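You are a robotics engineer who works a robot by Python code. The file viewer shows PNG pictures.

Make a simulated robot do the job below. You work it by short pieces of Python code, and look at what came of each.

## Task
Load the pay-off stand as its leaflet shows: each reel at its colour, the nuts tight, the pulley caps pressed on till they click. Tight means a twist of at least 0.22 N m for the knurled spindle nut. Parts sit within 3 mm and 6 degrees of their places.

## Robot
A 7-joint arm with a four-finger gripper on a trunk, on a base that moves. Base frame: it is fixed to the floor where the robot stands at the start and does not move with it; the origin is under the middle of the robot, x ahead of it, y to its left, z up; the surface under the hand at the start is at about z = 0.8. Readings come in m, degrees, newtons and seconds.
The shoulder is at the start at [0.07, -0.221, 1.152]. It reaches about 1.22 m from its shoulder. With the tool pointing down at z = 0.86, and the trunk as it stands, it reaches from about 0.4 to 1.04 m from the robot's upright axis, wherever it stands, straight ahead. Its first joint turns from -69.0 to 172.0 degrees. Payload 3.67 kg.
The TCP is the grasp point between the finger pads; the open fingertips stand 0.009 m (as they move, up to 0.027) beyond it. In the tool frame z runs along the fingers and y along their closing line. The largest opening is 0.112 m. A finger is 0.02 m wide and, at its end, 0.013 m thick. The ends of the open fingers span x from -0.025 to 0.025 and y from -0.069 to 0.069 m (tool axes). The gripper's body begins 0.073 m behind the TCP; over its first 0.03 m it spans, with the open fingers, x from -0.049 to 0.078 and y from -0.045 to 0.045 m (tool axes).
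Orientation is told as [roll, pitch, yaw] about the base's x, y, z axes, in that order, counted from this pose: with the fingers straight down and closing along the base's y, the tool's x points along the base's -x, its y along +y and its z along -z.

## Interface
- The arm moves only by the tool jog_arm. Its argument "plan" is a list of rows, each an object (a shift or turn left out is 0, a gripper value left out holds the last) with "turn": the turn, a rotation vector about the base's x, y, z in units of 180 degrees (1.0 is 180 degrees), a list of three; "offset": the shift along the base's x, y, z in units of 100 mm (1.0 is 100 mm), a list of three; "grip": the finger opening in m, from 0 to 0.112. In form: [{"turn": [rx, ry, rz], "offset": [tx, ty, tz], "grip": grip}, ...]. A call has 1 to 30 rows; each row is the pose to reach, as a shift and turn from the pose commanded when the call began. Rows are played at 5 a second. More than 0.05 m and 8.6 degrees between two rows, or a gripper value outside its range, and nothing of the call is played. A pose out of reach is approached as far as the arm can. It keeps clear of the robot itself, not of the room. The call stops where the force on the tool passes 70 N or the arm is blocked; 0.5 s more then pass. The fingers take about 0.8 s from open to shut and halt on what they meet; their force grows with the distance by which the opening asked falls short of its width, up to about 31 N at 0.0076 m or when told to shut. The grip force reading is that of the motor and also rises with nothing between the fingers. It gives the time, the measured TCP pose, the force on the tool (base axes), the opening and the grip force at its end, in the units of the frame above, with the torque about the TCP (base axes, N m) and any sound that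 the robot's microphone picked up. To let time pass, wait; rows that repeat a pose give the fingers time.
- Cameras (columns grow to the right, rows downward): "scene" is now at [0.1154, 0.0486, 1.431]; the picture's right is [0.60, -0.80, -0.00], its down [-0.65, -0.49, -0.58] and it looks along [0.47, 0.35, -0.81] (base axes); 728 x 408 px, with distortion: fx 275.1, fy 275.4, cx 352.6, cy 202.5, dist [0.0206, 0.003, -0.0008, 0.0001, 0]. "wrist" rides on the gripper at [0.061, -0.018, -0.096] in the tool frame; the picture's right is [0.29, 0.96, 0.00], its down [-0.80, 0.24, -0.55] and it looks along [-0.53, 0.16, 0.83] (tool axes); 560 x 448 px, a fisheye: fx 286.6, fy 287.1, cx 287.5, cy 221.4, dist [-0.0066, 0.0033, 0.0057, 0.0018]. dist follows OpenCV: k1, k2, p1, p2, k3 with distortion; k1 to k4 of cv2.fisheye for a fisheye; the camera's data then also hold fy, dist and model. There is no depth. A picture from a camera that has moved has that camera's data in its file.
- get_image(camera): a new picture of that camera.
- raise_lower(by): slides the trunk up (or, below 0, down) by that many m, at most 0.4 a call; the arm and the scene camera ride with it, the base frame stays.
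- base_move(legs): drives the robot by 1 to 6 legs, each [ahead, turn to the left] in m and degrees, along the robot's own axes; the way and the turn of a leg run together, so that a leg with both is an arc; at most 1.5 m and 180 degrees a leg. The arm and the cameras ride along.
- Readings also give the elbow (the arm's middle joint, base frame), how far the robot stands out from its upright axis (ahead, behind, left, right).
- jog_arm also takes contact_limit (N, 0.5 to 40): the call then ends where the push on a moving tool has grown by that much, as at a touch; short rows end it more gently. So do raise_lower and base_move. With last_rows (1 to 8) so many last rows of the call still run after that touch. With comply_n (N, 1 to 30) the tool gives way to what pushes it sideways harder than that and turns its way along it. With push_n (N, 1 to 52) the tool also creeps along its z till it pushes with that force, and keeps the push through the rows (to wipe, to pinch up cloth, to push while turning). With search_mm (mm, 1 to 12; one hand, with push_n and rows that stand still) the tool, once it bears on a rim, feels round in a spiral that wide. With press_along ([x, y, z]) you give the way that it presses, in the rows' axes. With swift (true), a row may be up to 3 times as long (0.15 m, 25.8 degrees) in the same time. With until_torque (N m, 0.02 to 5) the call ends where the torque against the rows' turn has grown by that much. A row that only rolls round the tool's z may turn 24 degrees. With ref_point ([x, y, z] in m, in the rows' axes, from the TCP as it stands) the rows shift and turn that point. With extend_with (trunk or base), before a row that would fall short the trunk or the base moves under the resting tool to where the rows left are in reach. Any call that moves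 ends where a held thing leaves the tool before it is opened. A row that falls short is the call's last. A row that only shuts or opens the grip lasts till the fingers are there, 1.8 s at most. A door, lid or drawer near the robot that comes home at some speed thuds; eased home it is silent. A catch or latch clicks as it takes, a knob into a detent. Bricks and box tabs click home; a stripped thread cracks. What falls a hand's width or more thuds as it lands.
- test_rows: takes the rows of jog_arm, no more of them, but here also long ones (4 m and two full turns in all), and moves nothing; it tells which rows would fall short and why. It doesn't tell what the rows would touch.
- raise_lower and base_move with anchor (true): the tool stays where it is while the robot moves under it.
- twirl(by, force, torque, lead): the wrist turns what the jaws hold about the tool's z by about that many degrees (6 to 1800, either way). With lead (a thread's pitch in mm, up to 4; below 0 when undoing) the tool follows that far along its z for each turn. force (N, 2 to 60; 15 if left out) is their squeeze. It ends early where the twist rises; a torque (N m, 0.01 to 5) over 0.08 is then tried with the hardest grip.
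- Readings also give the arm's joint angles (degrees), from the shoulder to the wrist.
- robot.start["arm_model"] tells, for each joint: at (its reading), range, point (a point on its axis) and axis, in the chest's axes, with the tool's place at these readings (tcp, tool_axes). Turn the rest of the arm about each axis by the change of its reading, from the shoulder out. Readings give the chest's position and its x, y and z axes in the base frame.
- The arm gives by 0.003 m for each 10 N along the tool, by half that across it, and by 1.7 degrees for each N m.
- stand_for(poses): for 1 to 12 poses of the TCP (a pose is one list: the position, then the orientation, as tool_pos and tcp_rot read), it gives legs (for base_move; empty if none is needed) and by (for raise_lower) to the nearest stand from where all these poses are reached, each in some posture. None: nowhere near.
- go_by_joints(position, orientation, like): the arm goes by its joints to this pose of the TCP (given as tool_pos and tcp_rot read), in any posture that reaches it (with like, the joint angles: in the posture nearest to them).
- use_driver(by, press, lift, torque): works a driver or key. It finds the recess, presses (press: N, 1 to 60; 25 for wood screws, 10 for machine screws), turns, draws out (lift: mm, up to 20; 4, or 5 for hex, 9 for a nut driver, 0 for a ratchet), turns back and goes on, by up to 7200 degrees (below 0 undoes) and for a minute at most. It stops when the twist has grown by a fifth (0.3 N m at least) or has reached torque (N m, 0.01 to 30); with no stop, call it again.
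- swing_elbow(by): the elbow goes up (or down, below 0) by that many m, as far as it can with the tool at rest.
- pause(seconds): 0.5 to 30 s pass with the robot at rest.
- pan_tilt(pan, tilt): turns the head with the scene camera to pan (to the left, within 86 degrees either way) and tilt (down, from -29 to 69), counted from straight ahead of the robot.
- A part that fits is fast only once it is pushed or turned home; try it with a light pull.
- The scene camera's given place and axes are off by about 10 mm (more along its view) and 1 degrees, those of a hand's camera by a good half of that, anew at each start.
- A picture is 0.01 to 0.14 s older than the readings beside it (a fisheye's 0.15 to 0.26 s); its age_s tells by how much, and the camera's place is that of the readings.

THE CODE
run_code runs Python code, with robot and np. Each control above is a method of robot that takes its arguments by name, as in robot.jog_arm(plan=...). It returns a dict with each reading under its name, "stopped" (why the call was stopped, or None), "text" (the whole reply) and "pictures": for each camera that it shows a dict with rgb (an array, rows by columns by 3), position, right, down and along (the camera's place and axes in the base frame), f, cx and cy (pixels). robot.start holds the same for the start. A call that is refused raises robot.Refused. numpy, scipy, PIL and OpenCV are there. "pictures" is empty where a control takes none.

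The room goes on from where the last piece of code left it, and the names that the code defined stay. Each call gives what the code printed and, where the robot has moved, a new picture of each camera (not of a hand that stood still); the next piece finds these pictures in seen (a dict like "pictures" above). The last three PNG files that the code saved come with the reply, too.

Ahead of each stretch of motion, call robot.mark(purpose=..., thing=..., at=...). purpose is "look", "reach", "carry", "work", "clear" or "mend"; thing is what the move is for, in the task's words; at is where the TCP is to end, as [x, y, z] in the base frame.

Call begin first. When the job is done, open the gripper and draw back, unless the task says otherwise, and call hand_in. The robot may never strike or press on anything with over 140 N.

Request:
begin()

```text
The code runs in /workdir/runs/start0.
time: 0.0
tool_pos: [0.6295, -0.091, 1.112]
tcp_rot: [0.0, 0.0, 0.1]
force: [-0.1, -0.2, 0.8]
torque: [0.0, 0.02, 0.0]
gripper_width: 0.112
finger_force: 0.0
joint angles: [160.4, 2.5, 17.5, 114.6, -10.9, -47.7, 23.2]
elbow: [0.2767, -0.232, 1.6292]
trunk travel left (down, up): [-0.6, 0.24]
robot x, y, heading: [0.0009, 0.001, -0.1]
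stands out: [0.697, 0.28, 0.3, 0.308]
chest position: [0.0006, 0.0005, 1.1517]
chest axes: [[1.0, 0.0, -0.0001], [0.0, 1.0, 0.0002], [0.0001, -0.0002, 1.0]]
head pan, tilt: [36.9, 54.4]
at 0 s; pictures: scene, wrist
```

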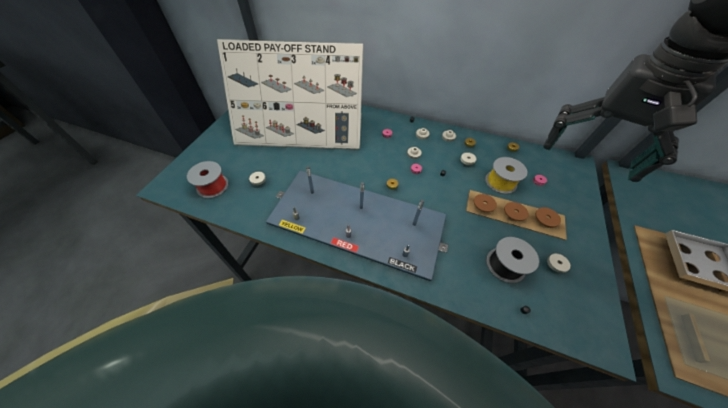

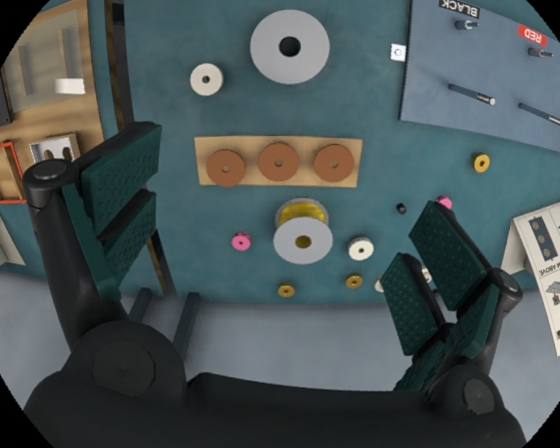

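```python
from PIL import Image
import cv2, json
print(robot.start.keys())
print(robot.start['arm_model'])
s=robot.start['pictures']['scene']; w=robot.start['pictures']['wrist']
print({k:v for k,v in s.items() if k!='rgb'})
print({k:v for k,v in w.items() if k!='rgb'})
def crop(p,box,scale,name):
    a=p['rgb'] if isinstance(p,dict) else p
    im=Image.fromarray(np.asarray(a).astype(np.uint8)).crop(box)
    im=im.resize((int(im.width*scale),int(im.height*scale)),Image.LANCZOS)
    im.save(name)
crop(s,(205,30,375,160),7,'a.png')
crop(s,(370,100,590,330),5,'b.png')
crop(s,(170,150,470,290),5,'c.png')
```

```text
dict_keys(['stopped', 'text', 'time', 'tool_pos', 'tcp_rot', 'force', 'torque', 'gripper_width', 'finger_force', 'joint angles', 'elbow', 'trunk travel left (down, up)', 'robot x, y, heading', 'stands out', 'chest position', 'chest axes', 'head pan, tilt', 'pictures', 'arm_model'])
{'at': [160.37, 2.51, 17.51, 114.64, -10.93, -47.75, 23.16], 'range': [[-66.0, 170.0], [-23.0, 147.0], [-147.0, 147.0], [2.0, 144.0], [-164.0, 164.0], [-115.0, 115.0], [-172.0, 172.0]], 'point': [[0.0698, -0.1359, 0.0001], [0.0698, -0.2212, 0.0001], [0.1222, -0.228, 0.1469], [0.2773, -0.2329, 0.4782], [0.4068, -0.185, 0.4015], [0.6289, -0.0899, 0.1821], [0.6289, -0.0899, 0.1271]], 'axis': [[0.0, -1.0, 0.0002], [0.9419, -0.0001, -0.3358], [0.3355, -0.0435, 0.941], [-0.2695, 0.9528, 0.1401], [0.6806, 0.2914, -0.6723], [0.3938, -0.9192, 0.0002], [0.0003, -0.0002, -1.0]], 'slides': [False, False, False, False, False, False, False], 'tcp': [0.6289, -0.0899, -0.0394], 'tool_axes': [[-1.0, -0.0006, -0.0003], [-0.0006, 1.0, -0.0002], [0.0003, -0.0002, -1.0]]}
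{'position': array([0.1154, 0.0486, 1.431 ]), 'right': array([ 6.004e-01, -7.997e-01, -3.000e-04]), 'down': array([-0.6501, -0.4879, -0.5825]), 'along': array([ 0.4657,  0.35  , -0.8128]), 'f': 275.1, 'cx': 352.6, 'cy': 202.5, 'fy': 275.4, 'dist': array([ 0.0206,  0.003 , -0.0008,  0.0001,  0.    ]), 'model': 'radial', 'age_s': 0.04}
{'position': array([ 0.5678, -0.1098,  1.2096]), 'right': array([-0.2882,  0.9576, -0.001 ]), 'down': array([0.7966, 0.2402, 0.5548]), 'along': array([ 0.5314,  0.1591, -0.8321]), 'f': 286.6, 'cx': 287.5, 'cy': 221.4, 'fy': 287.1, 'dist': array([-0.0066,  0.0033,  0.0057,  0.0018]), 'model': 'fisheye', 'age_s': 0.203}
at 0 s; pictures: a.png, b.png, c.png
```

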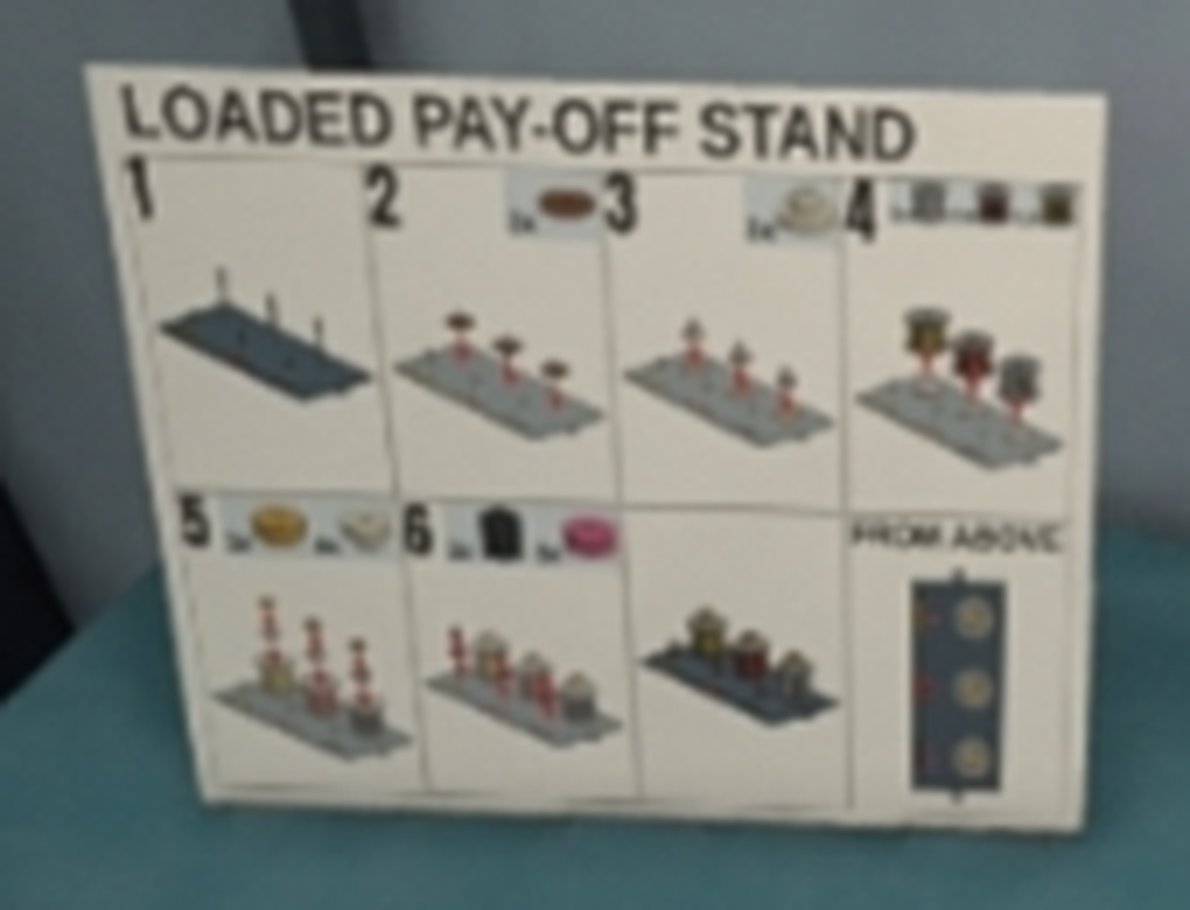

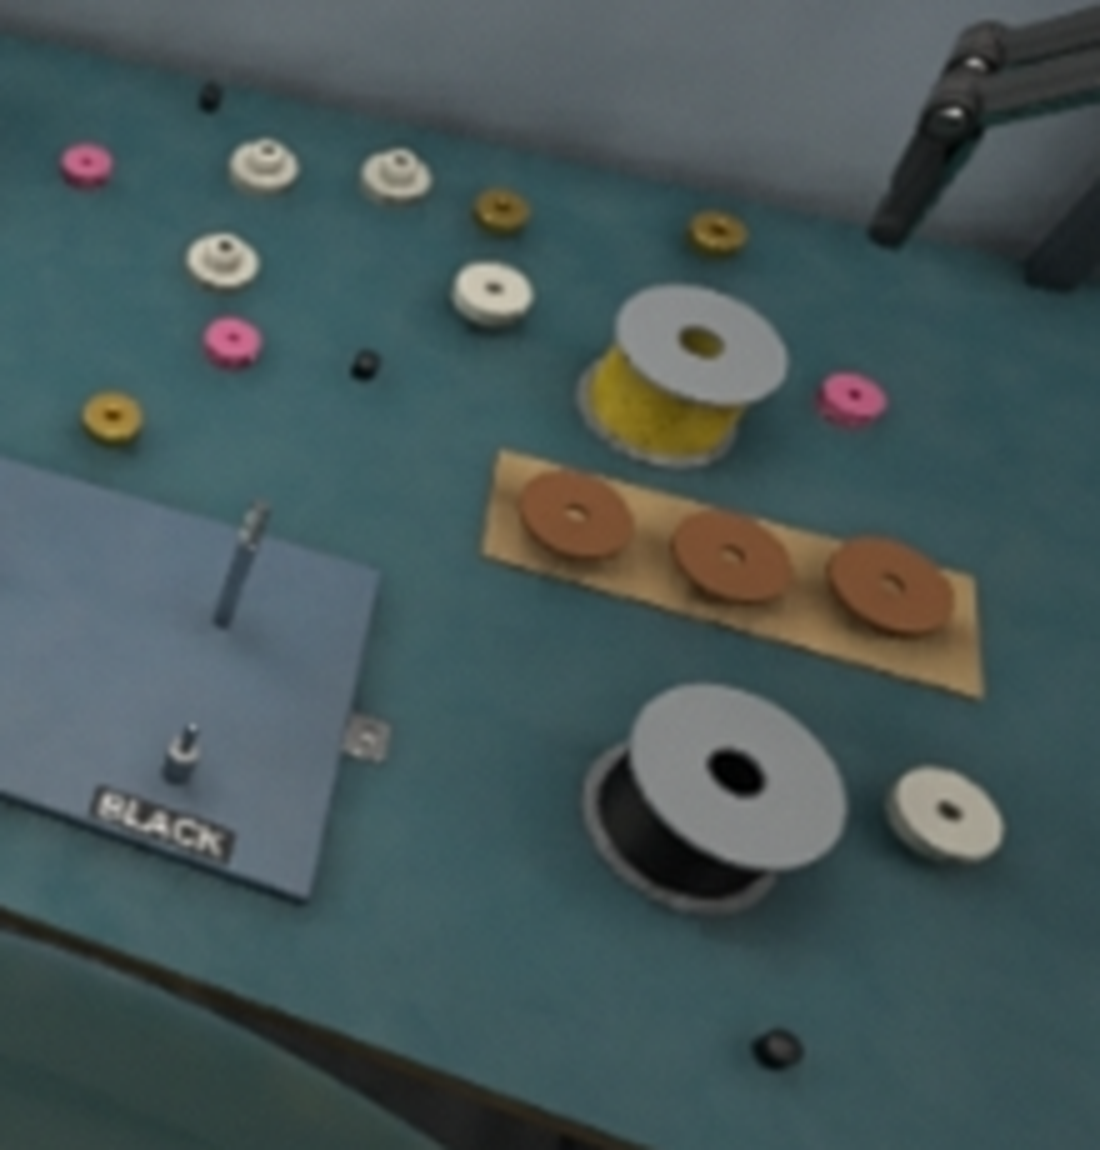

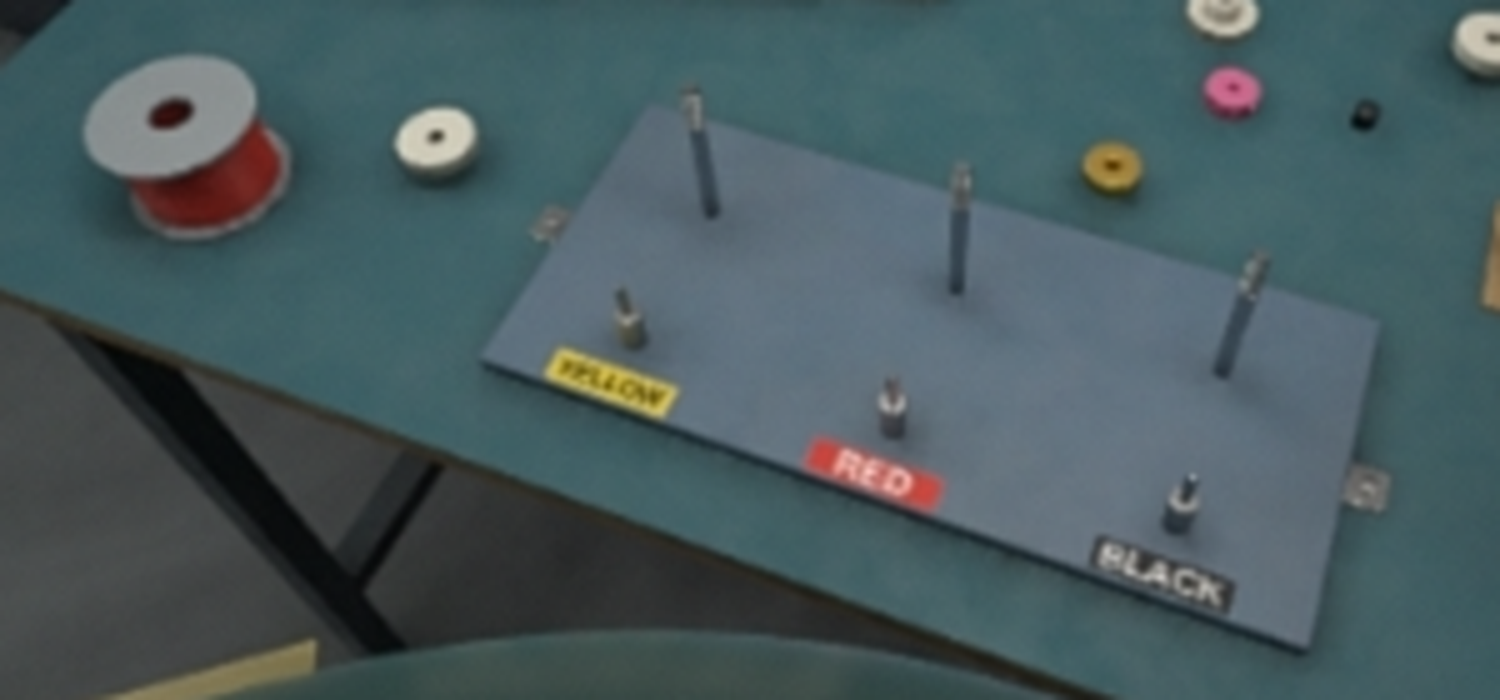

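```python
from scipy.spatial.transform import Rotation as Rot
from scipy.optimize import least_squares
def Kmat(p): return np.array([[p['f'],0,p['cx']],[0,p['fy'],p['cy']],[0,0,1.]])
def Rcam(p): return np.array([p['right'],p['down'],p['along']],float).T
def ray(p,uv):
    uv=np.array(uv,float).reshape(-1,1,2)
    if p['model']=='fisheye':
        n=cv2.fisheye.undistortPoints(uv,Kmat(p),np.array(p['dist'],float))
    else:
        n=cv2.undistortPoints(uv,Kmat(p),np.array(p['dist'],float))
    n=n.reshape(-1,2)
    d=np.c_[n,np.ones(len(n))]@Rcam(p).T
    d/=np.linalg.norm(d,axis=1)[:,None]
    return d if len(d)>1 else d[0]
def proj(p,X):
    X=np.array(X,float).reshape(-1,3)
    c=(X-np.array(p['position']))@Rcam(p)
    if p['model']=='fisheye':
        r=np.hypot(c[:,0],c[:,1]); th=np.arctan2(r,c[:,2]); k=p['dist']
        td=th*(1+k[0]*th**2+k[1]*th**4+k[2]*th**6+k[3]*th**8)
        s=td/np.maximum(r,1e-12)
        uv=np.c_[p['f']*c[:,0]*s+p['cx'],p['fy']*c[:,1]*s+p['cy']]
    else:
        uv,_=cv2.projectPoints(c.reshape(-1,1,3),np.zeros(3),np.zeros(3),Kmat(p),np.array(p['dist'],float)); uv=uv.reshape(-1,2)
    return uv if len(uv)>1 else uv[0]
def onz(p,uv,z):
    d=ray(p,uv); o=np.array(p['position'])
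    if d.ndim==1: return o+d*(z-o[2])/d[2]
    return o+d*((z-o[2])/d[:,2])[:,None]
def tri(obs):
    A=np.zeros((3,3));b=np.zeros(3)
    for p,uv in obs:
        d=ray(p,uv);M=np.eye(3)-np.outer(d,d);A+=M;b+=M@np.array(p['position'])
    X=np.linalg.solve(A,b)
    return X,[np.round(proj(p,X)-np.array(uv),1).tolist() for p,uv in obs]
S0=s;W0=w
np.set_printoptions(precision=4,suppress=True,linewidth=150)
crop(w,(170,0,560,320),4,'a.png')
crop(w,(180,120,400,310),6,'b.png')
```

```text
at 0 s; pictures: a.png, b.png
```

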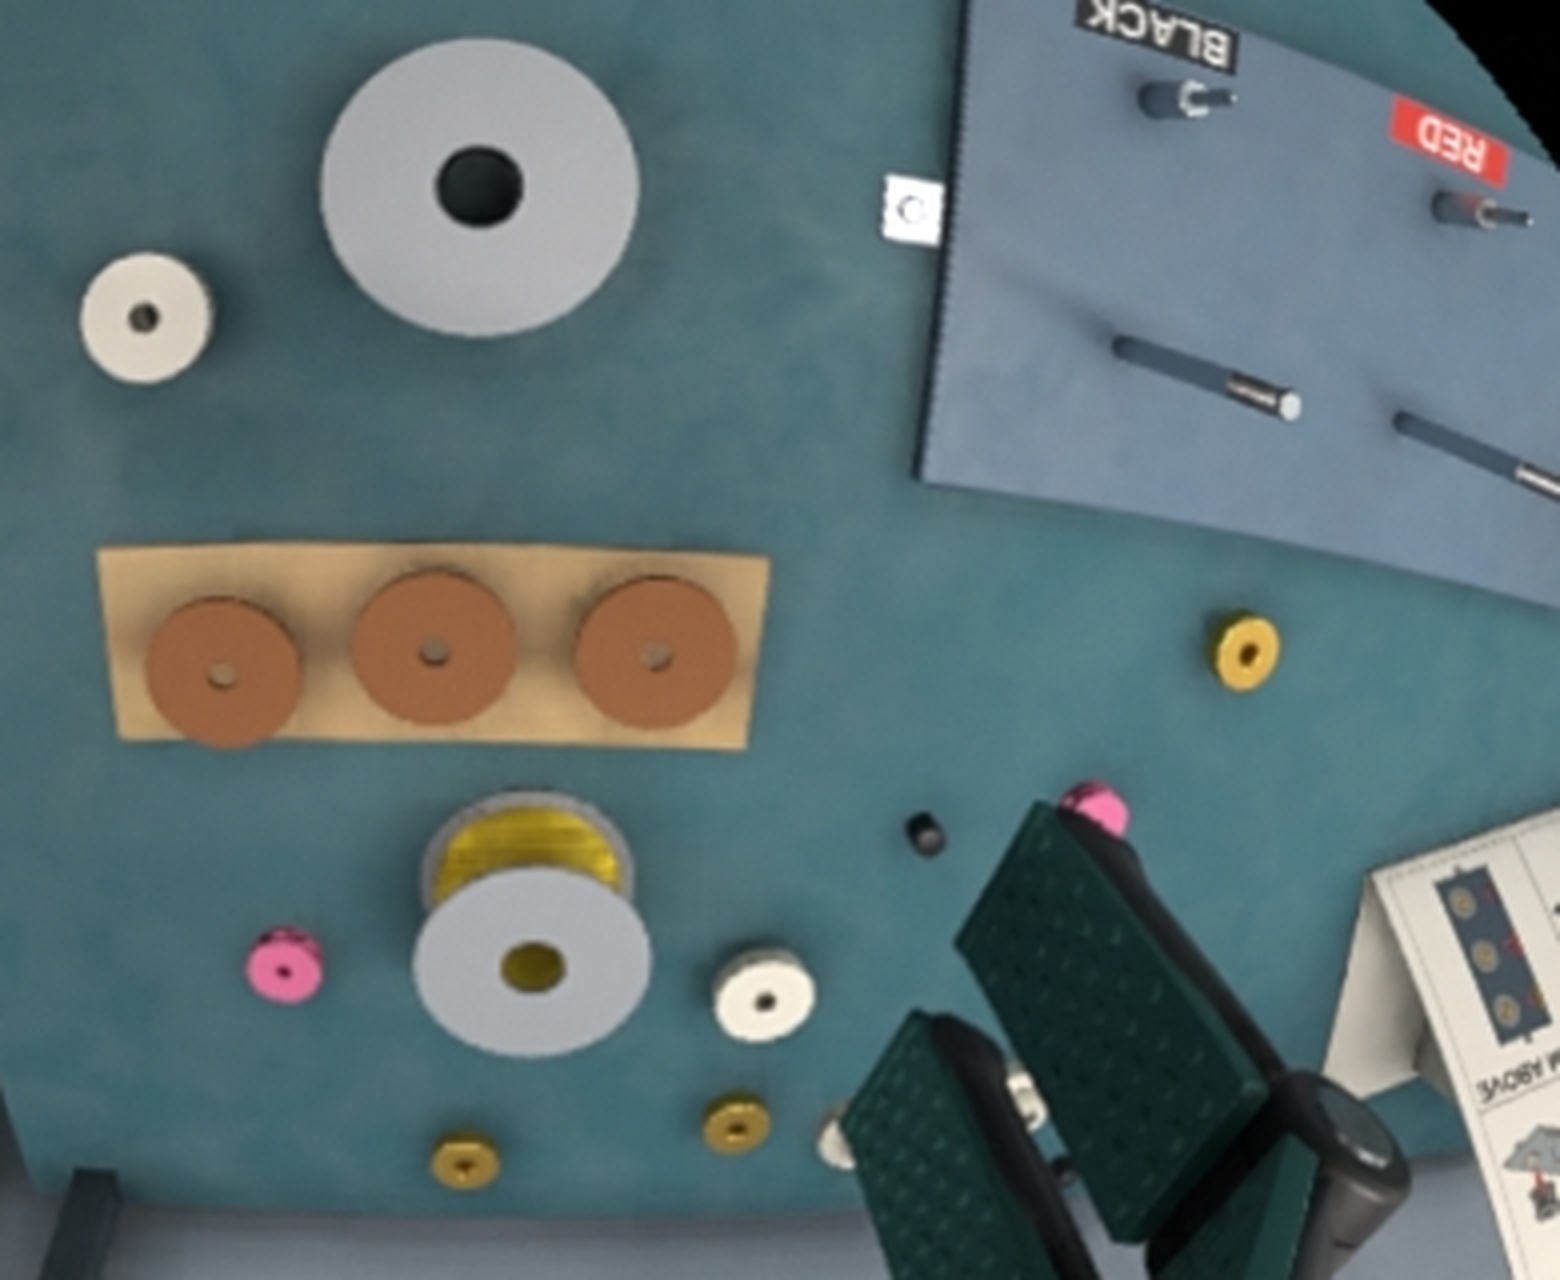

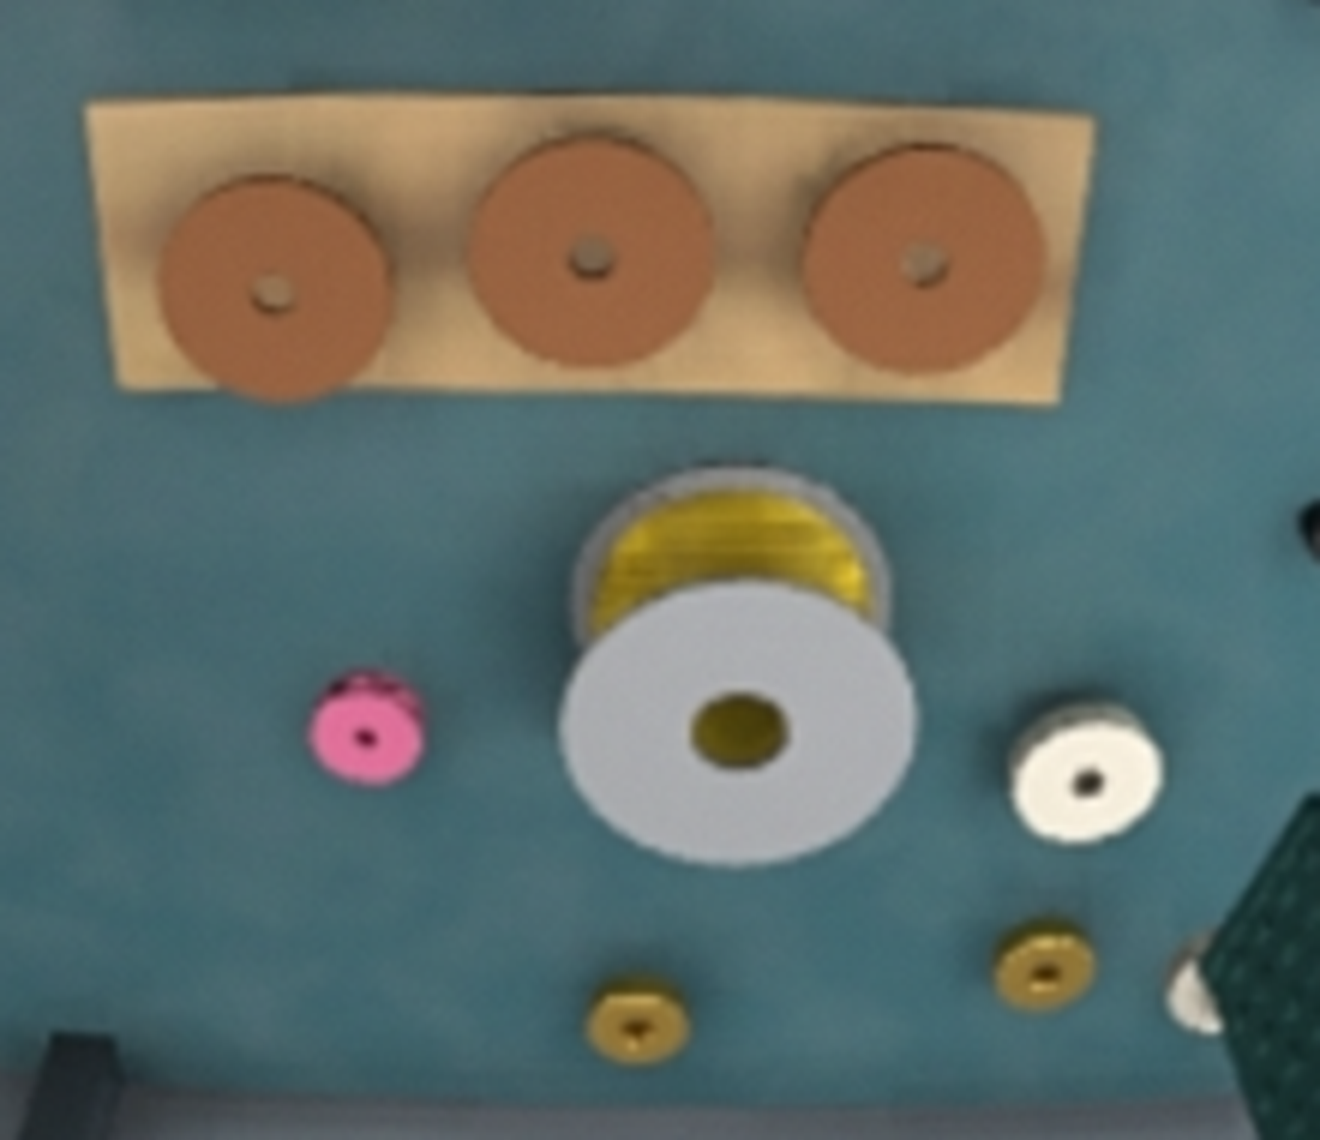

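```python
def sb(x,y): return (370+x/5-.5,100+y/5-.5)
def sc(x,y): return (170+x/5-.5,150+y/5-.5)
def wa(x,y): return (170+x/4-.5,y/4-.5)
pairs={
'washerA':(sb(576,513),wa(656,655)),
'washerB':(sb(733,556),wa(435,650)),
'washerC':(sb(891,585),wa(222,674)),
'reelK':(sb(737,773),wa(480,186)),
'reelY':(sb(702,342),wa(533,967)),
'ucone1':(sb(950,811),wa(144,317)),
'ucone2':(sb(493,289),wa(765,1002)),
'pink1':(sb(854,395),wa(284,971)),
'nut1':(sb(717,230),wa(465,1166)),
'nut2':(sb(502,208),wa(737,1129)),
'nut3':(sb(112,415),wa(1248,654)),
'cap1':(sb(366,361),wa(929,840)),
'spK_top':(sb(260,507),wa(1290,405)),
'spK_base':(sb(222,622),wa(1122,347)),
'pinK_top':(sb(191,727),wa(1233,98)),
'pinK_base':(sb(177,773),wa(1153,100)),
'pinR_top':(sc(893,380),wa(1529,219)),
'spR_base':(sc(957,288),wa(1402,422)),
'plate_c':(sb(380,572),wa(922,481)),
'card1':(sb(501,450),wa(746,749)),
'card2':(sb(483,553),wa(770,559)),
'card3':(sb(983,697),wa(97,549)),
'card4':(sb(974,577),wa(120,739)),
'tab':(sb(367,738),wa(912,209)),
}
for k,(a,b) in pairs.items():
    print(k,*tri([(S0,a),(W0,b)]))
for k,uv,z in [('spY_base',sc(711,211),.806),('pinY_base',sc(632,338),.806),('reelR',sc(171,113),.85),('ucone3',sc(436,136),.82),('lc1',sb(225,247),.82),('lc2',sb(268,150),.82),('lc3',sb(400,159),.82),('pink2',sb(233,338),.81),('pink3',sb(87,161),.81),('cap2',sb(210,93),.81),('cap3',sb(779,1045),.81),('leafBL',(205+203/7,30+803/7),.8),('leafBR',(205+1083/7,30+832/7),.8)]:
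    print(k,onz(S0,uv,z))
```

```text
washerA [0.7173 0.018  0.7766] [[1.1, 2.0], [2.6, 3.0]]
washerB [ 0.7433 -0.0665  0.7743] [[2.0, 2.5], [3.9, 3.4]]
washerC [ 0.7777 -0.1461  0.7737] [[3.8, 2.9], [5.9, 3.5]]
reelK [ 0.5618 -0.0997  0.8396] [[4.3, 3.6], [7.6, 4.7]]
reelY [0.864  0.0096 0.8027] [[0.3, 1.2], [1.1, 1.7]]
ucone1 [ 0.6328 -0.1975  0.8041] [[6.3, 3.3], [8.7, 3.1]]
ucone2 [0.8718 0.1363 0.7709] [[-0.0, 0.0], [0.0, 0.0]]
pink1 [ 0.9587 -0.0927  0.7314] [[1.2, 2.0], [2.3, 2.6]]
nut1 [1.0711 0.0366 0.7304] [[-0.0, -0.1], [-0.0, -0.1]]
nut2 [0.9671 0.1666 0.7597] [[0.0, -0.6], [-0.3, -1.0]]
nut3 [0.611  0.2728 0.7917] [[0.0, 0.3], [0.3, 0.4]]
cap1 [0.7602 0.1736 0.7725] [[0.1, 0.4], [0.4, 0.7]]
spK_top [0.52   0.1464 0.8987] [[0.4, 1.3], [1.4, 2.1]]
spK_base [0.5214 0.1448 0.7911] [[0.6, 1.6], [1.8, 2.3]]
pinK_top [0.4252 0.1174 0.8485] [[1.2, 2.4], [3.0, 3.5]]
pinK_base [0.426  0.1159 0.7981] [[1.3, 2.5], [3.0, 3.4]]
pinR_top [0.383  0.2624 0.8529] [[0.3, 1.1], [1.0, 1.4]]
spR_base [0.4781 0.2917 0.7978] [[0.1, 0.6], [0.5, 0.8]]
plate_c [0.6086 0.0912 0.7819] [[0.8, 1.7], [2.0, 2.5]]
card1 [0.7501 0.0744 0.7629] [[0.4, 1.2], [1.3, 1.8]]
card2 [0.6644 0.0496 0.77  ] [[1.0, 2.0], [2.5, 2.9]]
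card3 [ 0.7333 -0.205   0.7765] [[5.6, 2.9], [7.5, 2.8]]
card4 [ 0.8273 -0.1869  0.7592] [[4.3, 2.7], [5.9, 2.9]]
tab [0.5107 0.0485 0.7806] [[1.7, 2.6], [3.7, 3.7]]
spY_base [0.4334 0.4347 0.806 ]
pinY_base [0.3433 0.4108 0.806 ]
reelR [0.2814 0.6952 0.85  ]
ucone3 [0.3713 0.5913 0.82  ]
lc1 [0.7499 0.2801 0.82  ]
lc2 [0.8485 0.3032 0.82  ]
lc3 [0.8926 0.2284 0.82  ]
pink2 [0.6937 0.2407 0.81  ]
pink3 [0.7773 0.4002 0.81  ]
cap2 [0.8902 0.3697 0.81  ]
cap3 [ 0.4698 -0.1508  0.81  ]
leafBL [0.4292 0.7742 0.8   ]
leafBR [0.6636 0.4313 0.8   ]
at 0 s; pictures: none, as the robot has not moved
```

```python
crop(w,(10,110,190,350),5,'a.png')
crop(w,(365,185,545,425),5,'b.png')
crop(s,(530,0,728,200),5,'c.png')
P0=np.array(robot.start['tool_pos'])
for nm,X,yaw in [('reelR',(0.29,0.70,0.85),17),('reelR',(0.29,0.70,0.85),60),('nut1',(1.0,0.04,0.81),0),('cap2',(0.91,0.38,0.81),17),('cap3',(0.47,-0.15,0.81),17),('pinY',(0.34,0.41,0.85),17),('pinK',(0.42,0.12,0.85),17),('spY',(0.43,0.43,0.95),17)]:
    r=robot.test_rows(plan=[{'offset':((np.array(X)-P0)*10).tolist(),'turn':[0,0,yaw/180]}])
    print(nm,yaw,r['text'])
```

```text
reelR 17 would fall short: row 1 (row 1: joint 2 at its end (1 is at the shoulder); short by 0.253 m and 5.0 degrees; no clear posture reaches the last pose from here; with extend_with the robot looks for a place from which the rows are in reach)
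reelR 60 would fall short: row 1 (row 1: joint 2 at its end (1 is at the shoulder); short by 0.253 m and 17.0 degrees; no clear posture reaches the last pose from here; with extend_with the robot looks for a place from which the rows are in reach)
nut1 0 every row is in reach
cap2 17 would fall short: row 1 (row 1: joint 2 at its end (1 is at the shoulder); short by 0.056 m and 1.0 degrees; no clear posture reaches the last pose from here; it does with the base 0.2 m ahead and 0.0 to the left; with extend_with the robot looks for a place from which the rows are in reach)
cap3 17 every row is in reach
pinY 17 every row is in reach
pinK 17 every row is in reach
spY 17 every row is in reach
at 0 s; pictures: scene, wrist, a.png, b.png, c.png
```

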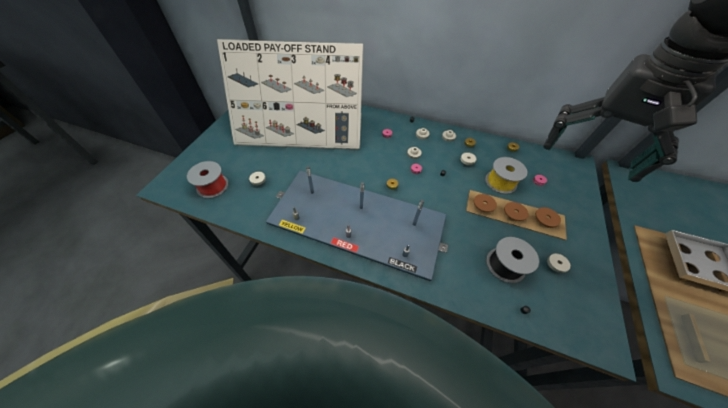

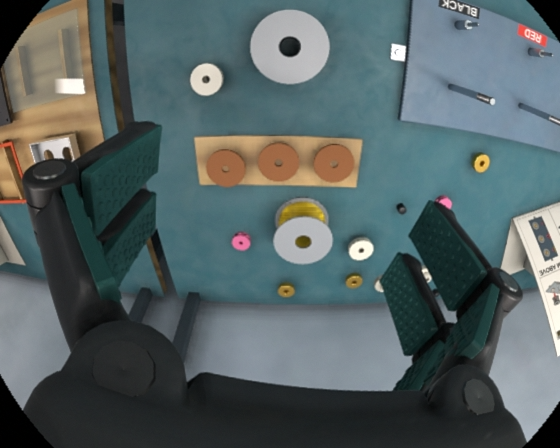

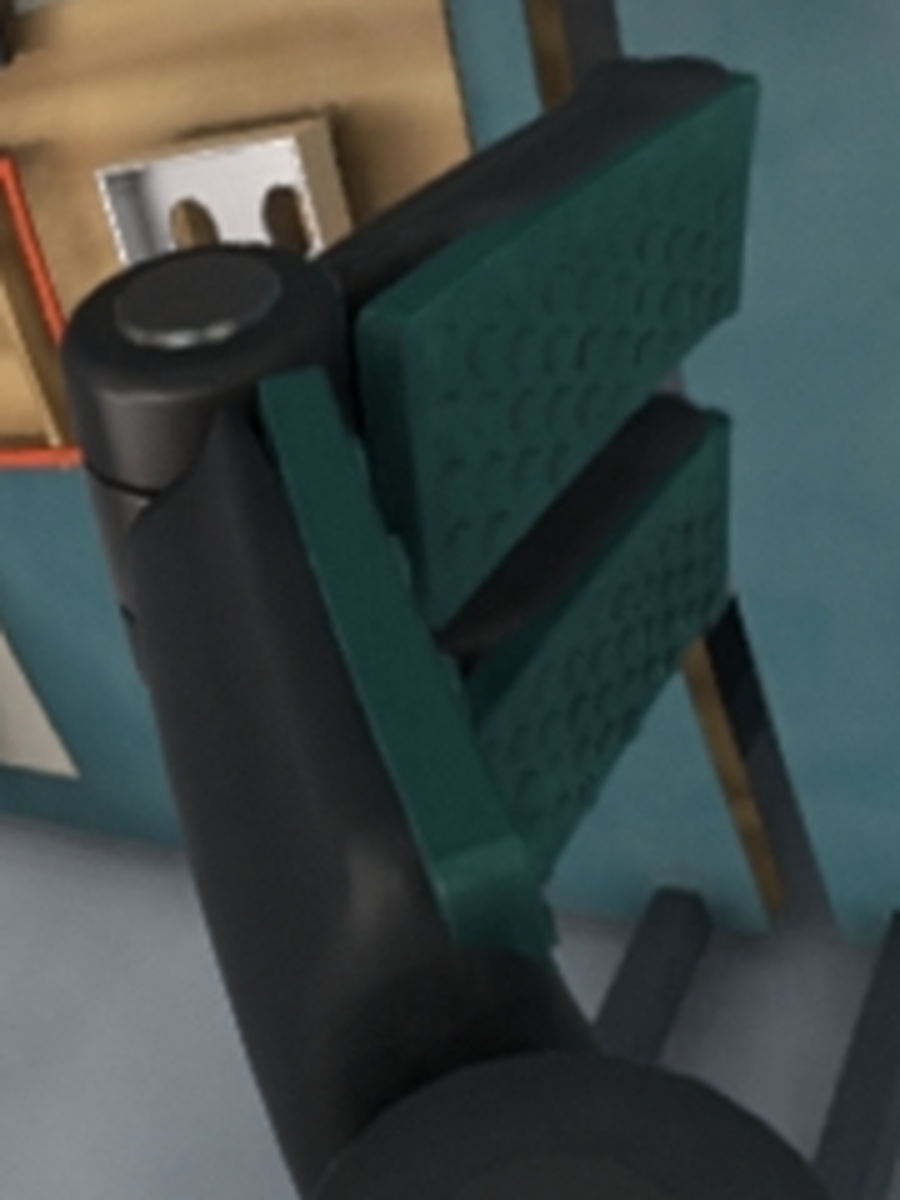

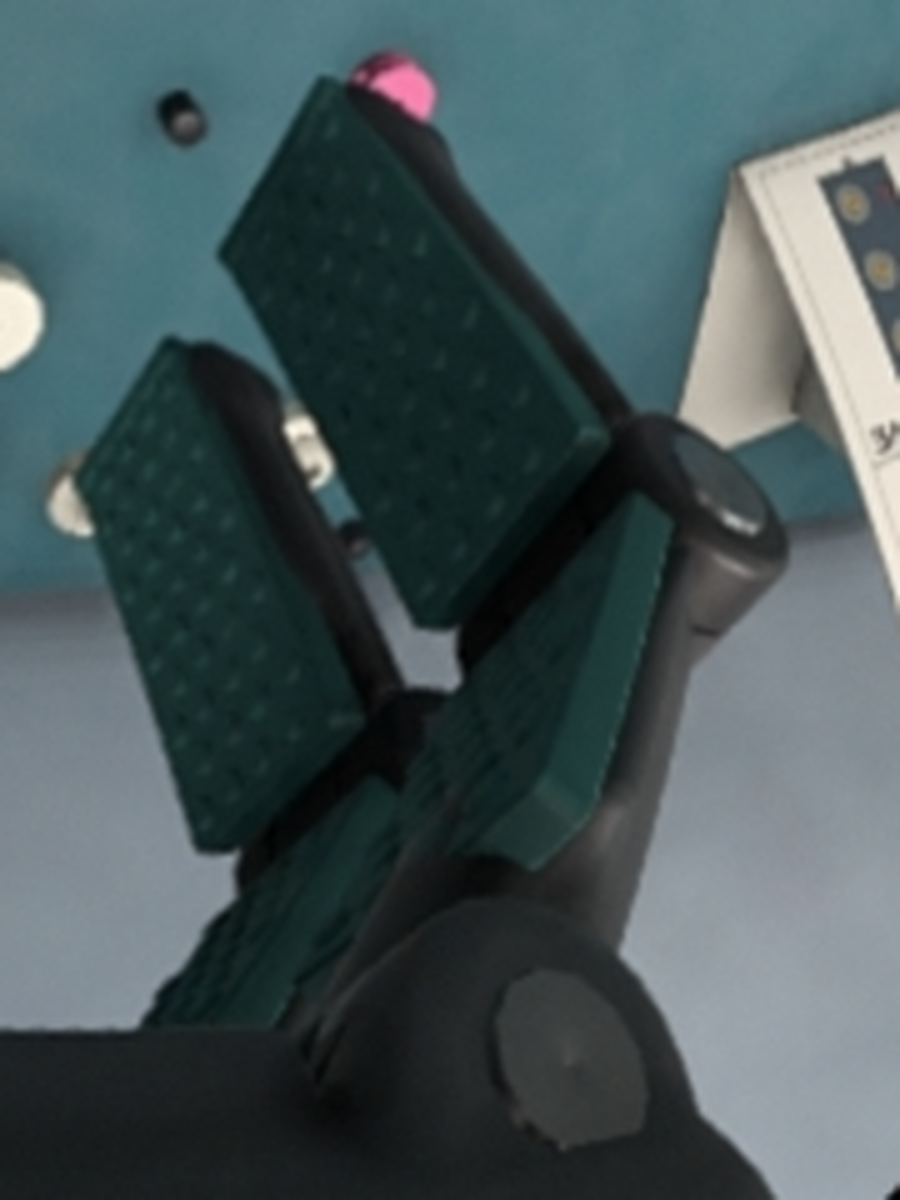

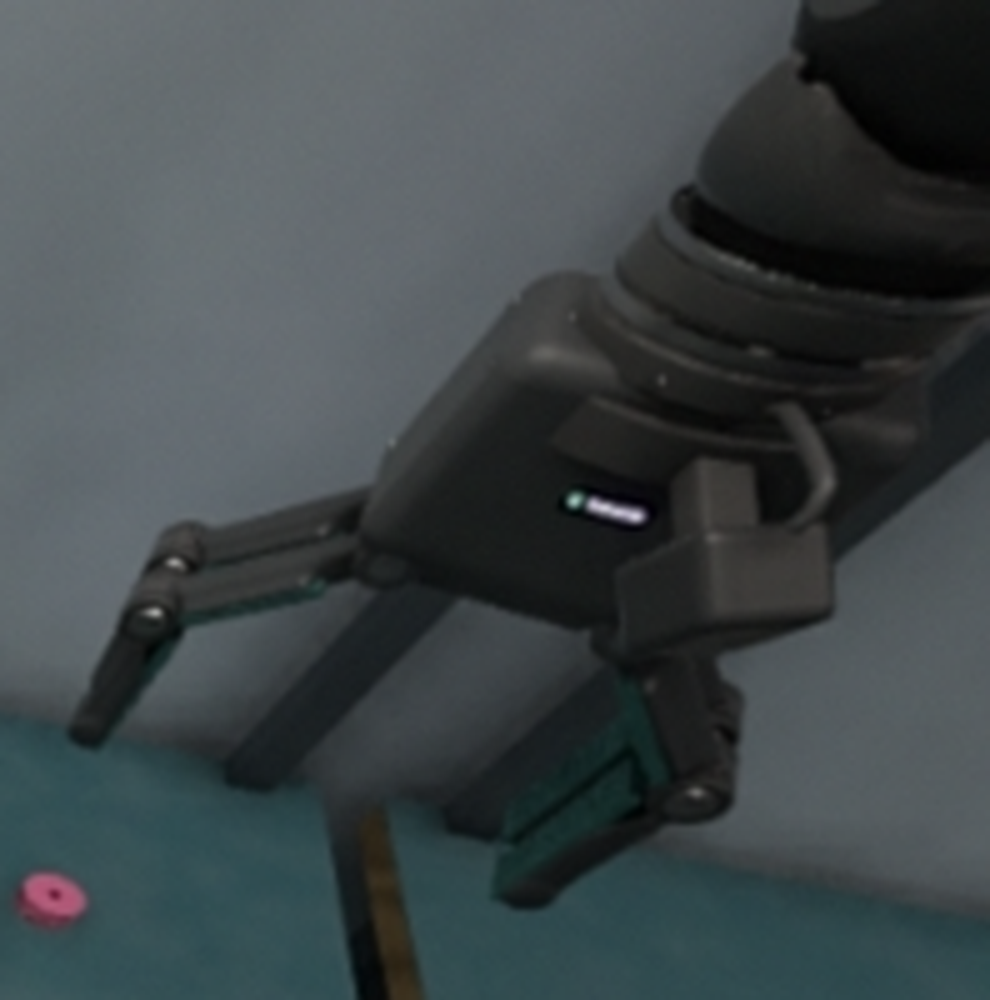

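```python
RT0=np.diag([-1.,1,-1])
def Rtool(rpy): return Rot.from_euler('xyz',rpy,degrees=True).as_matrix()@RT0
Rt=Rtool(robot.start['tcp_rot']); pt=np.array(robot.start['tool_pos'])
Rc_nom=Rt.T@Rcam(W0); tc_nom=Rt.T@(W0['position']-pt)
print(Rc_nom,tc_nom)
def camtool(x):
    R=Rot.from_rotvec(x[:3]).as_matrix()@Rc_nom
    p=dict(W0); p['position']=tc_nom+x[3:6]; p['right'],p['down'],p['along']=R.T; return p
la=lambda x,y:(10+x/5-.5,110+y/5-.5); lb=lambda x,y:(365+x/5-.5,185+y/5-.5)
Xf=np.array([[x,y,.009] for y in(-.056,.056) for x in (.025,.005,-.005,-.025)])
uf=np.array([la(757,80),la(738,312),la(729,416),la(728,592),lb(322,76),lb(219,256),lb(165,338),lb(75,482)])
print(proj(camtool(np.zeros(6)),Xf)-uf)
f=lambda x:np.r_[(proj(camtool(x),Xf)-uf).ravel()/1.0,x[:3]/.01,x[3:]/.005]
r=least_squares(f,np.zeros(6));print(r.x,r.fun)
poses=[[.29,.70,.85,0,0,40],[.38,.60,.81,0,0,40],[.98,.04,.81,0,0,17],[.91,.38,.81,0,0,17],[.47,-.15,.81,0,0,17],[.34,.41,.85,0,0,17],[.42,.12,.85,0,0,17],[.43,.43,.97,0,0,17],[.75,-.14,.82,0,0,17],[.88,-.08,.81,0,0,17],[.63,-.19,.81,0,0,17],[.38,.26,.86,0,0,17]]
print(robot.stand_for(poses=poses))
```

```text
[[ 0.2865 -0.797  -0.5317]
 [ 0.9581  0.2388  0.1582]
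 [ 0.001  -0.5548  0.8321]] [ 0.0617 -0.0187 -0.0976]
[[ 9.9341 -2.2643]
 [ 8.5251 -4.2208]
 [ 8.6267 -4.9017]
 [ 6.8037 -4.2611]
 [-6.9232 -4.7993]
 [-5.9955 -6.18  ]
 [-4.6509 -6.8361]
 [-4.4486 -7.3791]]
[ 0.0057 -0.0067  0.006  -0.0009  0.002   0.0079] [ 0.3553 -0.9142 -0.0868 -0.3512  0.5703 -0.1121 -0.1183  1.7634  0.131  -0.2532 -0.477   0.0014  0.1729 -0.075  -0.8157  0.1176  0.5694 -0.6744
  0.604  -0.1719  0.3948  1.5885]
{'stopped': None, 'text': 'legs: [[0.0, 45.0], [0.1061, 0.0], [0.0, -15.0]]\nby: 0.2', 'legs': [[0.0, 45.0], [0.1061, 0.0], [0.0, -15.0]], 'by': 0.2, 'pictures': {}}
at 0 s; pictures: scene, wrist
```

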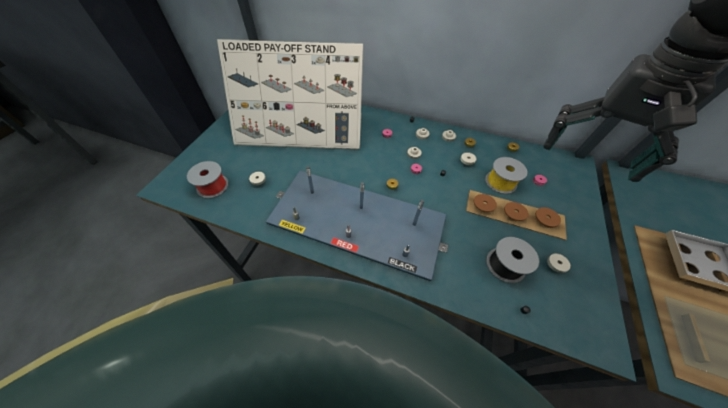

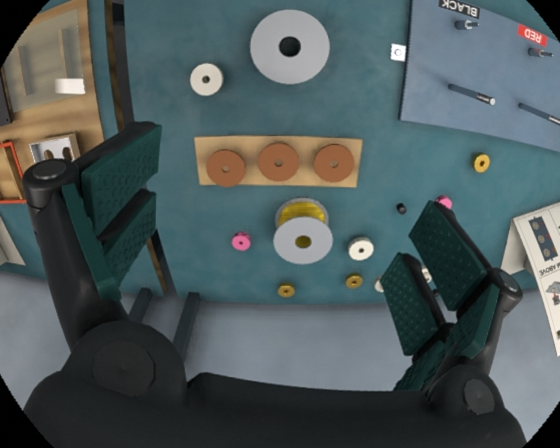

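```python
AM=robot.start['arm_model']
q0=np.array(AM['at']);rng=np.array(AM['range']);pts=np.array(AM['point']);axs=np.array(AM['axis']);axs/=np.linalg.norm(axs,axis=1)[:,None]
def fk(q):
    R=np.eye(3);t=np.zeros(3);J=[]
    for i in range(7):
        J.append(R@pts[i]+t)
        Ri=Rot.from_rotvec(axs[i]*np.radians(q[i]-q0[i])).as_matrix()
        t=t+R@(pts[i]-Ri@pts[i]);R=R@Ri
    return R@np.array(AM['tcp'])+t,R@np.array(AM['tool_axes']).T,np.array(J)
def ik(X,yaw,base,qs=q0):
    bx,by,h,up=base
    Rb=Rot.from_euler('z',h,degrees=True).as_matrix()
    Xc=Rb.T@(np.array(X)-np.array([bx,by,1.1517+up]));Rd=Rb.T@Rtool([0,0,yaw])
    mid=rng.mean(1);half=(rng[:,1]-rng[:,0])/2
    def f(q):
        p,R,_=fk(q)
        return np.r_[(p-Xc)*1000,Rot.from_matrix(R@Rd.T).as_rotvec()*300,0.3*((q-mid)/half)**5]
    r=least_squares(f,np.clip(qs,rng[:,0]+1,rng[:,1]-1),bounds=(rng[:,0],rng[:,1]),max_nfev=60)
    return np.linalg.norm(r.fun[:6]),r.x
for uv in [(139,196),(635,380),(400,290),(225,112),(600,160)]: print(uv,onz(S0,uv,.8))
n=np.array([np.cos(np.radians(16.7)),np.sin(np.radians(16.7)),0]);print(onz(S0,(400,290),.8)@n)
for uv in [(245,278),(520,385)]: print('floor',onz(S0,uv,0.0))
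for base in [(0,0,30,0),(0,0,45,0),(0,0,55,0),(0,0,45,.2),(0,0,45,-.1)]:
    print(base)
    for p in poses:
        e,q=ik(p[:3],p[5],base); print('  ',p[:3],round(e,1),np.round(q))
```

```text
(139, 196) [0.1315 0.8176 0.8   ]
(635, 380) [ 0.467  -0.3531  0.8   ]
(400, 290) [0.3449 0.0852 0.8   ]
(225, 112) [0.5218 0.9375 0.8   ]
(600, 160) [ 1.067 -0.197  0.8  ]
0.35478721377405276
floor [0.1953 0.8264 0.    ]
floor [ 0.5963 -0.4872  0.    ]
(0, 0, 30, 0)
   [0.29, 0.7, 0.85] 0.0 [ 95. -21.  75.  68. -79. -76.  77.]
   [0.38, 0.6, 0.81] 0.0 [111. -15.  53.  84. -59. -53.  72.]
   [0.98, 0.04, 0.81] 0.0 [119.  21.   1.  74. -16. -44.   7.]
   [0.91, 0.38, 0.81] 0.0 [108.   1.  16.  55. -20. -55.  28.]
   [0.47, -0.15, 0.81] 47.6 [137.  14. -23. 144. -61.   7.  47.]
   [0.34, 0.41, 0.85] 0.0 [128.  -8.  48. 115. -61. -37. 107.]
   [0.42, 0.12, 0.85] 0.0 [145. -10.  15. 144. -62.  -0.  93.]
   [0.43, 0.43, 0.97] 0.0 [140.  -6.  43. 109. -35. -42.  78.]
   [0.75, -0.14, 0.82] 0.0 [143.  35. -12. 116. -50. -26.  28.]
   [0.88, -0.08, 0.81] 0.0 [131.  31.  -4.  96. -30. -33.  12.]
   [0.63, -0.19, 0.81] 0.0 [145.  28. -24. 132. -53.  -8.  30.]
   [0.38, 0.26, 0.86] 0.0 [140.  -6.  35. 132. -61. -21. 103.]
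(0, 0, 45, 0)
   [0.29, 0.7, 0.85] 0.0 [118. -17.  43.  80. -41. -50.  70.]
   [0.38, 0.6, 0.81] 0.0 [122. -10.  34.  94. -40. -38.  66.]
   [0.98, 0.04, 0.81] 0.0 [129.  40.  -7.  83. -28. -41.  13.]
   [0.91, 0.38, 0.81] 0.0 [115.  16.   7.  69. -18. -47.  28.]
   [0.47, -0.15, 0.81] 71.3 [146.  33. -44. 144. -59.   4.  34.]
   [0.34, 0.41, 0.85] 0.0 [137.  -7.  31. 123. -47. -23. 101.]
   [0.42, 0.12, 0.85] 47.1 [142.   6.   4. 144. -63.  -8.  91.]
   [0.43, 0.43, 0.97] 0.0 [148.  -4.  24. 117. -18. -33.  66.]
   [0.75, -0.14, 0.82] 0.0 [152.  37. -37. 121. -28. -16.   5.]
   [0.88, -0.08, 0.81] 0.0 [144.  43. -23. 102. -33. -30.  12.]
   [0.63, -0.19, 0.81] 0.0 [156.  36. -48. 135. -62.  -4.  33.]
   [0.38, 0.26, 0.86] 0.0 [144.  -4.  20. 140. -60. -10. 106.]
(0, 0, 55, 0)
   [0.29, 0.7, 0.85] 0.0 [123. -11.  33.  87. -33. -43.  68.]
   [0.38, 0.6, 0.81] 0.0 [126.  -6.  23. 100. -30. -31.  60.]
   [0.98, 0.04, 0.81] 0.0 [138.  45. -24.  87. -20. -37.   5.]
   [0.91, 0.38, 0.81] 0.0 [121.  27.  -1.  76. -19. -43.  28.]
   [0.47, -0.15, 0.81] 76.0 [160.  43. -65. 144. -55.   3.  21.]
   [0.34, 0.41, 0.85] 0.0 [141.  -7.  20. 129. -29. -14.  87.]
   [0.42, 0.12, 0.85] 76.3 [143.  16.  -5. 144. -59. -11.  84.]
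   [0.43, 0.43, 0.97] 0.0 [152.  -2.  13. 123.  -9. -29.  58.]
   [0.75, -0.14, 0.82] 0.0 [160.  40. -54. 123. -17. -14.  -9.]
   [0.88, -0.08, 0.81] 0.0 [149.  43. -42. 105. -11. -25.  -9.]
   [0.63, -0.19, 0.81] 0.0 [164.  40. -66. 136. -20.  -1. -13.]
   [0.38, 0.26, 0.86] 6.3 [145.  -1.   9. 144. -62.  -5. 109.]
(0, 0, 45, 0.2)
   [0.29, 0.7, 0.85] 0.0 [ 97. -16.  43.  71. -62. -48.  78.]
   [0.38, 0.6, 0.81] 0.0 [104. -17.  24.  83. -43. -28.  67.]
   [0.98, 0.04, 0.81] 0.0 [105.  45.   8.  72. -35. -34.  16.]
   [0.91, 0.38, 0.81] 0.0 [ 97.  12.   3.  57.  -6. -40.  21.]
   [0.47, -0.15, 0.81] 0.0 [ 98.  21. -26. 139. -33.  46.  28.]
   [0.34, 0.41, 0.85] 0.0 [115. -15.  23. 115. -86. -14. 137.]
   [0.42, 0.12, 0.85] 0.0 [112.   5.   4. 139.  11.  27.  15.]
   [0.43, 0.43, 0.97] 0.0 [128.  -9.  20. 114. -39. -18.  85.]
   [0.75, -0.14, 0.82] 0.0 [127.  51. -21. 111. -80.  -9.  55.]
   [0.88, -0.08, 0.81] 0.0 [118.  51.  -7.  92. -45. -21.  21.]
   [0.63, -0.19, 0.81] 0.0 [111.  33. -32. 124. -54.  24.  39.]
   [0.38, 0.26, 0.86] 0.0 [117.  -8.  14. 130.  34.  16.   8.]
(0, 0, 45, -0.1)
   [0.29, 0.7, 0.85] 0.0 [124. -13.  48.  80. -40. -57.  69.]
   [0.38, 0.6, 0.81] 0.0 [129.  -7.  38.  95. -36. -44.  63.]
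   [0.98, 0.04, 0.81] 0.0 [138.  37. -12.  85. -25. -47.  11.]
   [0.91, 0.38, 0.81] 0.0 [123.  19.  10.  71. -23. -54.  31.]
   [0.47, -0.15, 0.81] 90.1 [170.  28. -50. 144. -28. -20.   1.]
   [0.34, 0.41, 0.85] 0.0 [147.  -4.  34. 124. -31. -30.  86.]
   [0.42, 0.12, 0.85] 54.5 [152.  35.  20. 144. -63. -45.  92.]
   [0.43, 0.43, 0.97] 0.0 [157.  -3.  24. 115.  -9. -43.  59.]
   [0.75, -0.14, 0.82] 0.0 [157.  25. -43. 123.  -3. -24. -17.]
   [0.88, -0.08, 0.81] 0.0 [151.  35. -29. 104. -20. -35.   2.]
   [0.63, -0.19, 0.81] 0.0 [158.  21. -53. 137.  23. -15. -50.]
   [0.38, 0.26, 0.86] 0.0 [157.   2.  22. 141. -29. -21.  75.]
at 0 s; pictures: none, as the robot has not moved
```

```python
import time
tg=[(.29,.70,.85),(.29,.70,.95),(.98,.04,.81),(.91,.38,.81),(.47,-.15,.81),(.34,.41,.85),(.42,.12,.85),(.42,.12,.92),(.52,.146,.95),(.38,.26,.86)]
t0=time.time()
for base in [(0,0,0,0),(0,0,33,.05),(0,0,33,.1),(-.03,.1,15,0),(-.03,.1,25,0),(-.05,.17,15,0),(-.05,.17,20,-.05),(-.07,.24,10,0),(-.07,.24,0,0),(-.08,.1,30,0)]:
    out=[]
    for X in tg:
        e,q=ik(X,17,base); out.append('%s%d/%d/%d'%('*' if e>1 else '',q[1],q[3],q[5]))
    print(base,*out)
print(time.time()-t0)
```

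```text
(0, 0, 0, 0) *-22/89/-76 *-22/90/-68 -4/44/-63 *-22/24/-80 -6/138/0 -18/101/-83 -6/129/-31 -4/130/-31 -4/117/-38 -9/118/-53
(0, 0, 33, 0.05) -19/69/-68 -19/71/-68 23/74/-40 4/56/-51 *7/143/25 -6/115/-35 -5/143/9 *4/143/-14 4/135/-16 -5/132/-18
(0, 0, 33, 0.1) -19/67/-69 -19/70/-69 21/72/-37 3/52/-49 *-12/143/50 -9/113/-32 -7/141/13 *-13/143/5 5/134/-13 -3/130/-22
(-0.03, 0.1, 15, 0) *-22/78/-91 *-22/79/-88 10/59/-51 -4/45/-62 8/141/8 -7/119/-42 -1/141/-10 4/142/-18 6/130/-27 -4/133/-23
(-0.03, 0.1, 25, 0) -17/84/-65 -17/84/-65 21/68/-47 2/57/-53 *9/143/19 -4/124/-34 *-2/143/-3 *19/143/-29 10/135/-24 -3/138/-15
(-0.05, 0.17, 15, 0) -17/89/-73 -17/90/-71 14/56/-53 -3/50/-57 21/137/0 -6/126/-32 1/143/-7 *11/143/-19 9/131/-25 -2/138/-17
(-0.05, 0.17, 20, -0.05) -15/93/-62 -15/92/-61 21/62/-53 2/57/-56 28/140/-10 -2/129/-30 *24/143/-29 *29/143/-38 18/133/-34 1/141/-18
(-0.07, 0.24, 10, 0) -15/97/-68 -15/97/-65 12/45/-59 -3/46/-60 27/130/-9 -3/130/-31 6/141/-8 13/142/-19 16/129/-31 -3/139/-12
(-0.07, 0.24, 0, 0) -22/92/-88 -22/93/-83 1/28/-68 -10/28/-74 19/126/-11 -7/125/-38 0/136/-10 4/137/-19 6/123/-30 -3/134/-20
(-0.08, 0.1, 30, 0) -15/85/-53 -13/85/-57 27/60/-51 7/50/-57 33/140/-7 -4/124/-25 2/143/-1 *22/143/-25 17/132/-27 0/137/-13
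25.28277325630188
at 0 s; pictures: none, as the robot has not moved
```

```python
a=np.asarray(S0['rgb']).astype(float)
g=(255*(a/255)**0.5).astype(np.uint8)
crop(g,(0,150,728,408),2.2,'a.png')
for base in [(0,0,30,0),(0,0,33,0),(0,0,36,0),(0,0,12,0)]:
    out=[]
    for X in [(.29,.70,.85),(.29,.70,.95),(.52,.146,.82),(.52,.146,.95),(.56,-.1,.85),(.62,-.2,.82),(.47,-.15,.81),(.9,.38,.82),(.42,.12,.92)]:
        e,q=ik(X,25,base); out.append('%s%d/%d/%d'%('*' if e>1 else '',q[1],q[3],q[5]))
    print(base,*out)
```

```text
(0, 0, 30, 0) -20/68/-76 -20/69/-77 2/131/-12 6/133/-24 15/141/-3 28/133/-8 *14/143/6 1/57/-54 *10/143/-23
(0, 0, 33, 0) -19/70/-69 -18/71/-71 2/133/-9 12/135/-27 17/142/-3 30/134/-7 *18/143/6 3/60/-52 *17/143/-29
(0, 0, 36, 0) -18/72/-62 -17/73/-66 4/135/-9 9/136/-23 17/143/0 31/135/-6 *22/143/5 7/63/-50 *27/143/-39
(0, 0, 12, 0) *-22/80/-80 *-22/81/-77 -4/122/-23 1/124/-32 12/133/-16 15/126/-13 *-3/143/8 -12/30/-74 0/135/-26
at 0 s; pictures: a.png
```

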